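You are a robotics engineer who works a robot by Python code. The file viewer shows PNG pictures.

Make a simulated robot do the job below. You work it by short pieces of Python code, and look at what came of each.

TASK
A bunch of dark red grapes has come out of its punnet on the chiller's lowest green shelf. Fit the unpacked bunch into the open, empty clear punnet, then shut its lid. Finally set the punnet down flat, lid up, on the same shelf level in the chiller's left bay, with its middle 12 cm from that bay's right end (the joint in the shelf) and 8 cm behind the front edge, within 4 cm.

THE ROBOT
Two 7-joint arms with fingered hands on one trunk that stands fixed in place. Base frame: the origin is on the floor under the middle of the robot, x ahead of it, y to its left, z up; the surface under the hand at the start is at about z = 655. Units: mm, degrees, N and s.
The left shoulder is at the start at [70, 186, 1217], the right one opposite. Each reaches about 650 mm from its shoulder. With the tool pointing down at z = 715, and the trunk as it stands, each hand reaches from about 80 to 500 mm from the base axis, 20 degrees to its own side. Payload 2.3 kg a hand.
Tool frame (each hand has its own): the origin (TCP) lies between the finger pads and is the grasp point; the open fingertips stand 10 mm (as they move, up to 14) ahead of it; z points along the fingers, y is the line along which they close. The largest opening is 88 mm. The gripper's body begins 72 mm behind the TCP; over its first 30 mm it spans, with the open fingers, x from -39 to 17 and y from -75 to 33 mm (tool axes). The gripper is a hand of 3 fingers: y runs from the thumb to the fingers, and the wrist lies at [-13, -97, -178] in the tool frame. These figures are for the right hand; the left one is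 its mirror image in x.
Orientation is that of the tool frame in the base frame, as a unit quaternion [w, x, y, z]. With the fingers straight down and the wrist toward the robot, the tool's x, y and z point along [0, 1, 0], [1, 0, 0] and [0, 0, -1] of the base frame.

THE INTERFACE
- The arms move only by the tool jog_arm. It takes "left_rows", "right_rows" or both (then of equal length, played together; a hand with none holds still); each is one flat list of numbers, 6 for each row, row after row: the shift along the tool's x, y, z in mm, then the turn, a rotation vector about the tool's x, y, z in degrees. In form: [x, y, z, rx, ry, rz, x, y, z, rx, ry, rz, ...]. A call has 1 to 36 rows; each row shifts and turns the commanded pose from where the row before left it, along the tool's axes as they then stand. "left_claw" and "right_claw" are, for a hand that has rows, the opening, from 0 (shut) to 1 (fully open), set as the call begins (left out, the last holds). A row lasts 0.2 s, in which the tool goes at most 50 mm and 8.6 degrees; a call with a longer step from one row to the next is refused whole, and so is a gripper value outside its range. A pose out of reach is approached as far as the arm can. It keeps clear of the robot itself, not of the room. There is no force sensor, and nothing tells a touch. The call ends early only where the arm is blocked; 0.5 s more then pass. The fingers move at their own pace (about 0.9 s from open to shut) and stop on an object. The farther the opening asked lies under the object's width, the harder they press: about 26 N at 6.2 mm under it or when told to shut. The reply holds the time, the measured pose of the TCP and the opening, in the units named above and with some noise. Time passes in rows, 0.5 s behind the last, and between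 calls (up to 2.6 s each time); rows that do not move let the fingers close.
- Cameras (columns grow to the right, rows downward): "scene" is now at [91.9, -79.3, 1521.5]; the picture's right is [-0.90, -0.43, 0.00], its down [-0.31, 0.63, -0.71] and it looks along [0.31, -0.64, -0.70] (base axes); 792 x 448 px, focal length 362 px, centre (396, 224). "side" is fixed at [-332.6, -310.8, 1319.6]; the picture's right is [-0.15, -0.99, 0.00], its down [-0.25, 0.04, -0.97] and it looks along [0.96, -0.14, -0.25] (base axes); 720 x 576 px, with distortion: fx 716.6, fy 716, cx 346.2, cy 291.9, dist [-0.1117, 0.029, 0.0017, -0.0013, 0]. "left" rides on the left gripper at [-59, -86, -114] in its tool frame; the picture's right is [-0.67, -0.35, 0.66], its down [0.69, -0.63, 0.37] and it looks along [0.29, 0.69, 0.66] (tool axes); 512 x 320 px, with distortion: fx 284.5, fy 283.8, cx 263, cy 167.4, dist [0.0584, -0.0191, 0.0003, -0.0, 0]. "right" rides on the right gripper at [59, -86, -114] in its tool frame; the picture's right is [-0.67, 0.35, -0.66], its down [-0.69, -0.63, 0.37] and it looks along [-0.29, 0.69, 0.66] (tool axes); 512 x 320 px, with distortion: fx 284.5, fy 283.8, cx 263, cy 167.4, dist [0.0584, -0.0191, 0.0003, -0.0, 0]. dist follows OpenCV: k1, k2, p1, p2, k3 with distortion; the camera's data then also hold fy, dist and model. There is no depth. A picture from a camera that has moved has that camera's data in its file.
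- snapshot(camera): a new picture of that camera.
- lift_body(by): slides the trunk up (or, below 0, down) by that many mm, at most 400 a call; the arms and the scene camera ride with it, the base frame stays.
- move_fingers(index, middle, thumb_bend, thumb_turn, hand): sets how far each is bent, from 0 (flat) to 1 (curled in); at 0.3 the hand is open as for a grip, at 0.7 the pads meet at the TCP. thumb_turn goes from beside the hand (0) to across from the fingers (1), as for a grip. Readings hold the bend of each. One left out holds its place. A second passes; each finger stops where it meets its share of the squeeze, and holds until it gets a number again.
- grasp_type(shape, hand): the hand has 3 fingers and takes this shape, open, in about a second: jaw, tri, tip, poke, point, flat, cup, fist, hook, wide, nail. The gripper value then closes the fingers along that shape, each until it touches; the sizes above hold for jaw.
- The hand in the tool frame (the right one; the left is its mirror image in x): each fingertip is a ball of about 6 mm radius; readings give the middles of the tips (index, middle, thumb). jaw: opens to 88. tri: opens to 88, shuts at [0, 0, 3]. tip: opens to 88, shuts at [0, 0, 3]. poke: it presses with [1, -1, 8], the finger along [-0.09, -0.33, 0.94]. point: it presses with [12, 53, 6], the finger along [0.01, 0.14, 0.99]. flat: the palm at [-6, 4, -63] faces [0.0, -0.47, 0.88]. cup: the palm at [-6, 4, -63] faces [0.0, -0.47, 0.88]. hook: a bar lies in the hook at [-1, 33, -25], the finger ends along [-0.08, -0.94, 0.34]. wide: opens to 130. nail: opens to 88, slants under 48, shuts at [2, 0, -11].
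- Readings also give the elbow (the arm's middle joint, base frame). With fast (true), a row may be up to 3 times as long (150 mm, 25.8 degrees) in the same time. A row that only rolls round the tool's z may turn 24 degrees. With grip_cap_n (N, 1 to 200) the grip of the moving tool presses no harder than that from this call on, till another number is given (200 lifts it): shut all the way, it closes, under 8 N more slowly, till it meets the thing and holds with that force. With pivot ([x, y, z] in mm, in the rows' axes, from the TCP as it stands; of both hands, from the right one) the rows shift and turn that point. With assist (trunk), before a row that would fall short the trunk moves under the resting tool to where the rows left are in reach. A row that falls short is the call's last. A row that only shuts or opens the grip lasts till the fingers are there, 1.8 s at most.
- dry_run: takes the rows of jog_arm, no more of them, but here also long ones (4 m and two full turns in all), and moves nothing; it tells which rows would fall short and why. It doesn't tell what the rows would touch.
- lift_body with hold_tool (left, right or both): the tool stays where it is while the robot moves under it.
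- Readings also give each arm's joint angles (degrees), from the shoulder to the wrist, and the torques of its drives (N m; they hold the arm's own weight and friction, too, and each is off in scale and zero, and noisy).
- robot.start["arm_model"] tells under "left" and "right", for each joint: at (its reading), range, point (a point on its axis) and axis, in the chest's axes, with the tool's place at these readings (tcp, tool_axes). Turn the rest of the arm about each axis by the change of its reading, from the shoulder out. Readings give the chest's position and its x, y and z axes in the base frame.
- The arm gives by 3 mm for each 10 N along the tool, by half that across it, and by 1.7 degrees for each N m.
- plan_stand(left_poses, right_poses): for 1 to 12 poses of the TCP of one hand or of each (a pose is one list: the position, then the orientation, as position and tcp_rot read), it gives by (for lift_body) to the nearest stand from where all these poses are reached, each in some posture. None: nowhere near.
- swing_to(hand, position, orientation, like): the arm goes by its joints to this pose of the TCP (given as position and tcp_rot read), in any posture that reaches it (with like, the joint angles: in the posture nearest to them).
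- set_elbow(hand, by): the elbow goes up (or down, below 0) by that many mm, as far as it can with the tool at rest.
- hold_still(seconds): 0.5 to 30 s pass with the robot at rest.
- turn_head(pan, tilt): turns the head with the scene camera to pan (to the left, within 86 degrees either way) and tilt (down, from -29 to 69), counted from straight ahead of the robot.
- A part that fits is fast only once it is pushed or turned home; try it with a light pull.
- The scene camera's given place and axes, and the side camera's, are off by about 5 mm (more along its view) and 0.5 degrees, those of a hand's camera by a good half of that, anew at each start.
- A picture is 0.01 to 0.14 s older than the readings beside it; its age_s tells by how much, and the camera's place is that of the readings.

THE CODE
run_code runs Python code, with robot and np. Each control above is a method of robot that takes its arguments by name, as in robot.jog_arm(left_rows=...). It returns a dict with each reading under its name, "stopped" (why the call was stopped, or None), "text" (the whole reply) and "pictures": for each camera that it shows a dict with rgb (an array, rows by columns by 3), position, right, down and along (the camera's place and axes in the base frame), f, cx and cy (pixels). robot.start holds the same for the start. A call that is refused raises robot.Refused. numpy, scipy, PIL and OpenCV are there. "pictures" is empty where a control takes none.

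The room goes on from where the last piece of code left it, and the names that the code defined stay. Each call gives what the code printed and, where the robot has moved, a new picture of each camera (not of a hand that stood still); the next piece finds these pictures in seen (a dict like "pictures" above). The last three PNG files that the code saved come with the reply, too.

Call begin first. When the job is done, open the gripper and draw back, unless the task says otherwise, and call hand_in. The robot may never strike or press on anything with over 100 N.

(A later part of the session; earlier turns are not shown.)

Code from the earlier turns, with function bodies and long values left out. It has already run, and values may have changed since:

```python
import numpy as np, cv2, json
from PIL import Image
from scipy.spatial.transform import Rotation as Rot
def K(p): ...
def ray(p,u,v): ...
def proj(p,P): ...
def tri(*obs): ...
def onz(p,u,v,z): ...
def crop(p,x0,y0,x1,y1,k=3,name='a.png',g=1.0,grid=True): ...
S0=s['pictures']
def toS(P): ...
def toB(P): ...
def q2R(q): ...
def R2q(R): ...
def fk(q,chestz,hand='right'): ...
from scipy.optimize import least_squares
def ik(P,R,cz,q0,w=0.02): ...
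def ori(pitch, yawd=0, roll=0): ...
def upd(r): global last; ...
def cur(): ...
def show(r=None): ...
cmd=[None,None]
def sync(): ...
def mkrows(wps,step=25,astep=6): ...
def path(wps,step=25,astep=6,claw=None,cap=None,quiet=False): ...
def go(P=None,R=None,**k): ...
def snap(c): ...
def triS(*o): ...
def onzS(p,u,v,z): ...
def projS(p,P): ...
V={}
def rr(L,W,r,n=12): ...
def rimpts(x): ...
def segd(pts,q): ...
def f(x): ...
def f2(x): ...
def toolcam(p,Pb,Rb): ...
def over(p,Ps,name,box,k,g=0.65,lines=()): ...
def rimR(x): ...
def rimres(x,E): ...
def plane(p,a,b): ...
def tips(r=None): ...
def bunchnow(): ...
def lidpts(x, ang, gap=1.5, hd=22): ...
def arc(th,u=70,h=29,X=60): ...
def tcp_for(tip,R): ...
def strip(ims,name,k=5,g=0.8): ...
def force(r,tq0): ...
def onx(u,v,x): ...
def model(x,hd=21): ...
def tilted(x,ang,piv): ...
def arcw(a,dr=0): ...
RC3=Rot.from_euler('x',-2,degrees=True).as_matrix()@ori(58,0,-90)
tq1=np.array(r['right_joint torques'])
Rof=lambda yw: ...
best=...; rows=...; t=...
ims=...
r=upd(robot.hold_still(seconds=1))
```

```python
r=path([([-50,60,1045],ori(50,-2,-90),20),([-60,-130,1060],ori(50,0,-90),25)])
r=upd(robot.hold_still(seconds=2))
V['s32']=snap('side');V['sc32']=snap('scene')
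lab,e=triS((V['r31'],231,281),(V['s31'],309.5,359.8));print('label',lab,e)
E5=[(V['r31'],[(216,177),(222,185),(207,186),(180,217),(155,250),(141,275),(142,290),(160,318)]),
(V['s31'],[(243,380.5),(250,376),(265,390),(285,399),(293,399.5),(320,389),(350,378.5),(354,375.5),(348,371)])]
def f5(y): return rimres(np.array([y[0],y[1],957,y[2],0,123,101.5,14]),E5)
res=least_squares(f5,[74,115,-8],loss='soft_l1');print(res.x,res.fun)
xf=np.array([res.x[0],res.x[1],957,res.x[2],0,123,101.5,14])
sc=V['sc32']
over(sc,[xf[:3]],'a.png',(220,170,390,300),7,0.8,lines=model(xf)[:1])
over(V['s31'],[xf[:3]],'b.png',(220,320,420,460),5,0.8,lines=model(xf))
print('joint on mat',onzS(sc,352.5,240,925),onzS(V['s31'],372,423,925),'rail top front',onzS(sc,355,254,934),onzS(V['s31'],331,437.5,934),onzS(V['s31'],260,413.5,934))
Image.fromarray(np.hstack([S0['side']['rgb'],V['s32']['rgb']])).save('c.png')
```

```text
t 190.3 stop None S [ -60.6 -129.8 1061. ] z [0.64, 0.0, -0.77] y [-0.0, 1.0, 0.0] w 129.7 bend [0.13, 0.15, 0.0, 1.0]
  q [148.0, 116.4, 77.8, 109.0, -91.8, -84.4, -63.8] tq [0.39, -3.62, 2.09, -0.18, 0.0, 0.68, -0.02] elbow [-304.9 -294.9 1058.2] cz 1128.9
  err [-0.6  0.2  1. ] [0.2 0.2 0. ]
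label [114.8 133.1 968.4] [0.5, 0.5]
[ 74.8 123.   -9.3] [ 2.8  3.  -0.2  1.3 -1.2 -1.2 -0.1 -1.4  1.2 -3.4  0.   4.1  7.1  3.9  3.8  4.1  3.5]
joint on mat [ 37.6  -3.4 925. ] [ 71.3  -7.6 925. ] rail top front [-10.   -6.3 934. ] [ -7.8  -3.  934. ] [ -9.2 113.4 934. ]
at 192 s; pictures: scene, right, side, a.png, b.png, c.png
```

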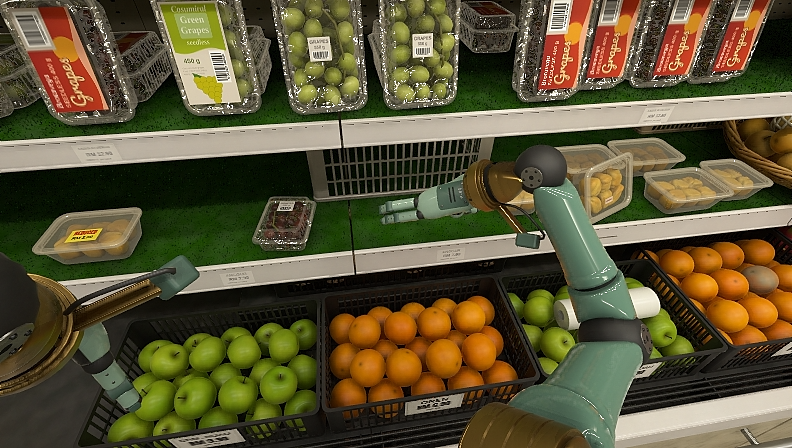

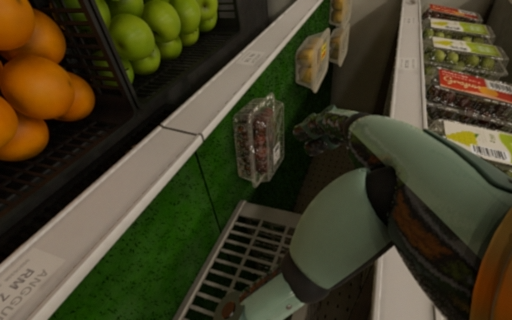

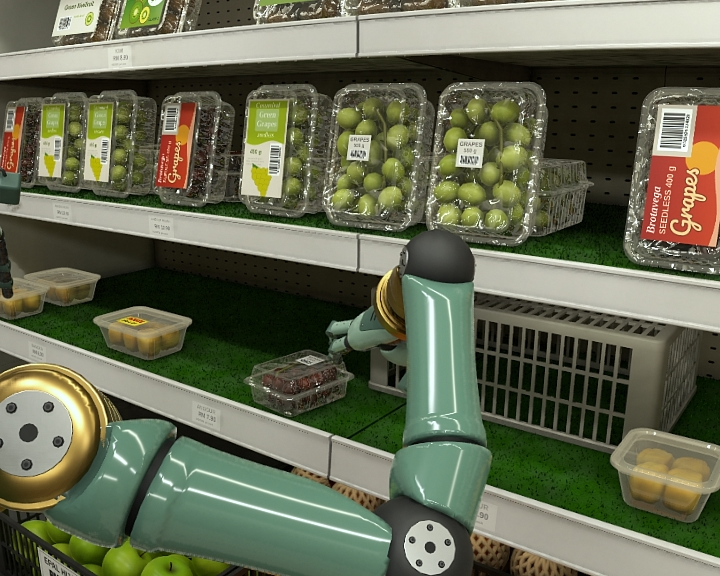

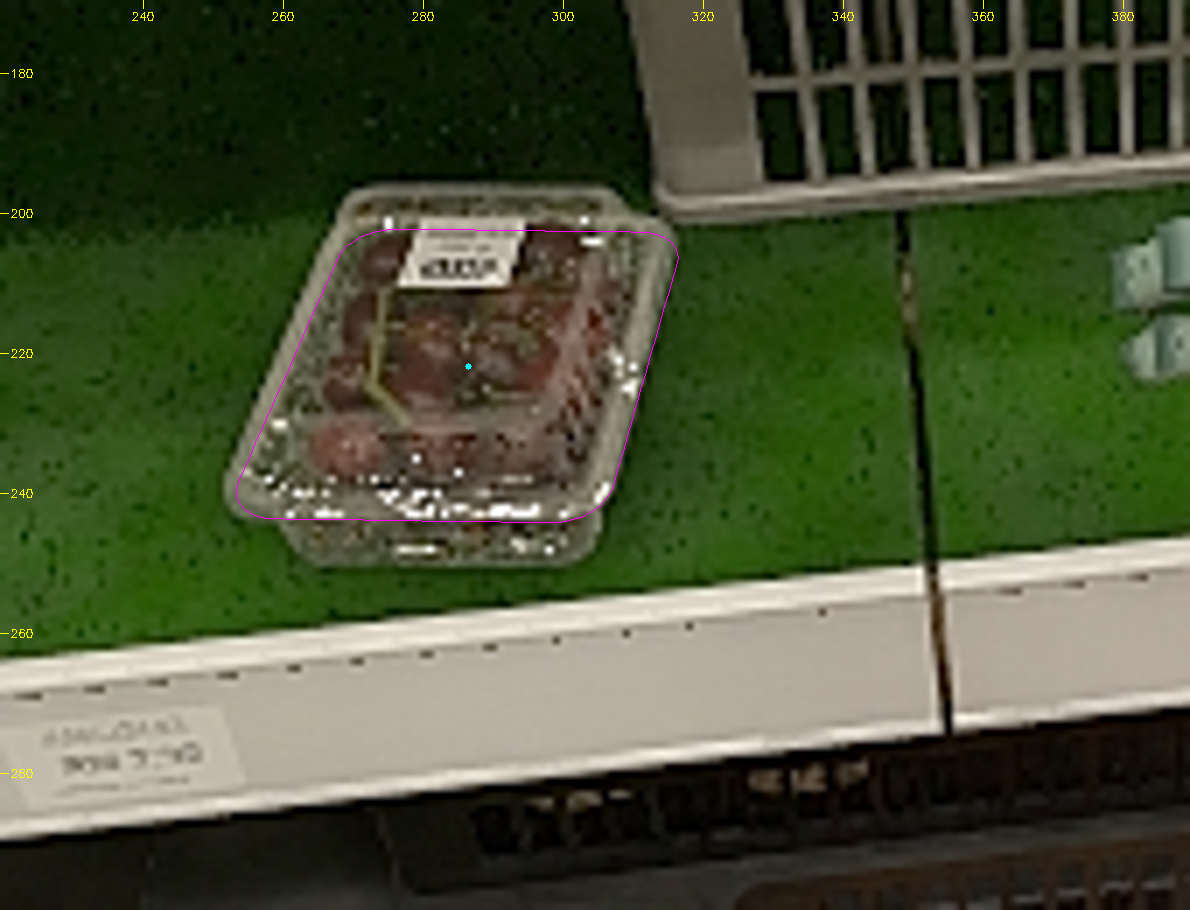

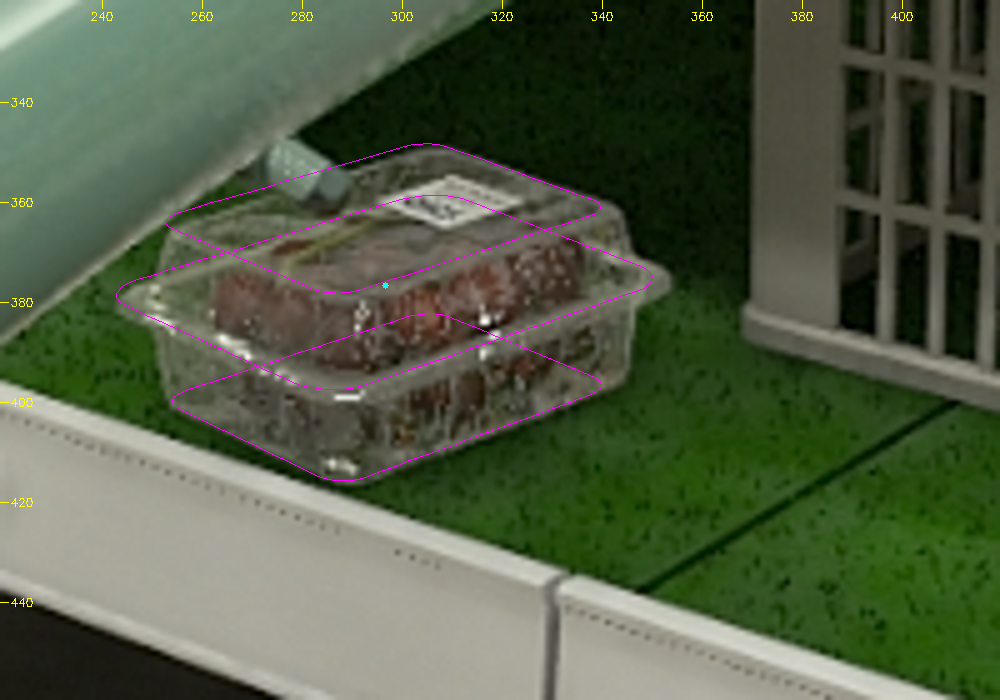

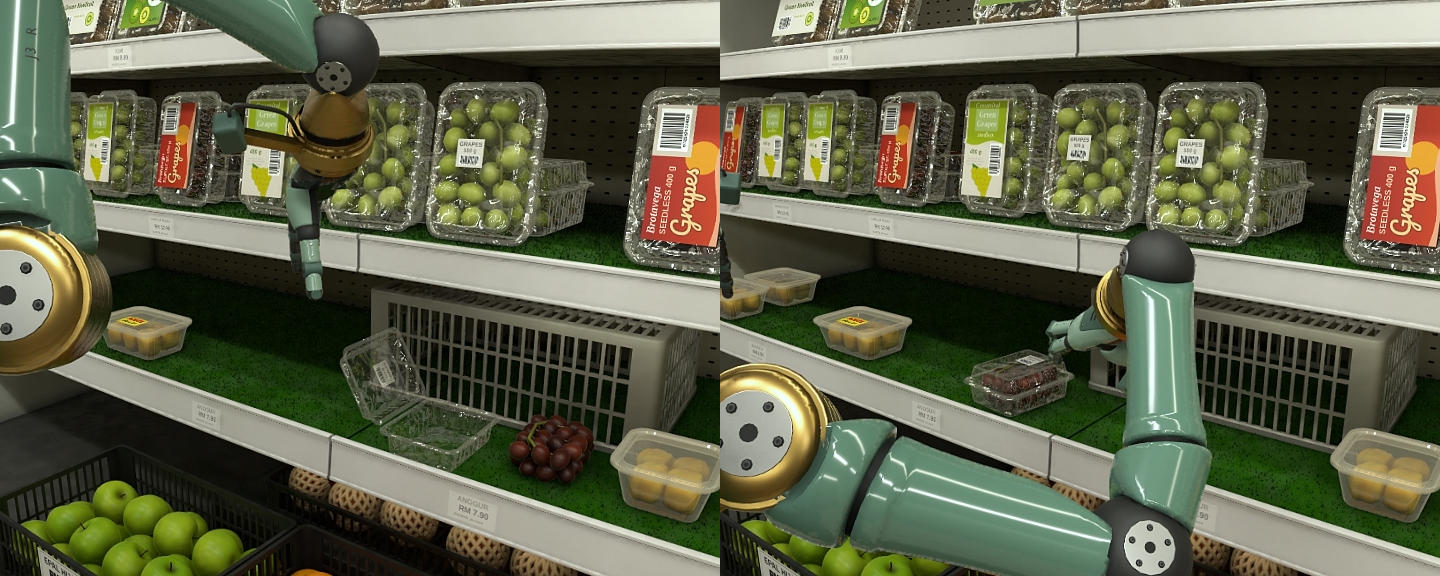

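Request:
hand_in()

```text
Handed in.
```

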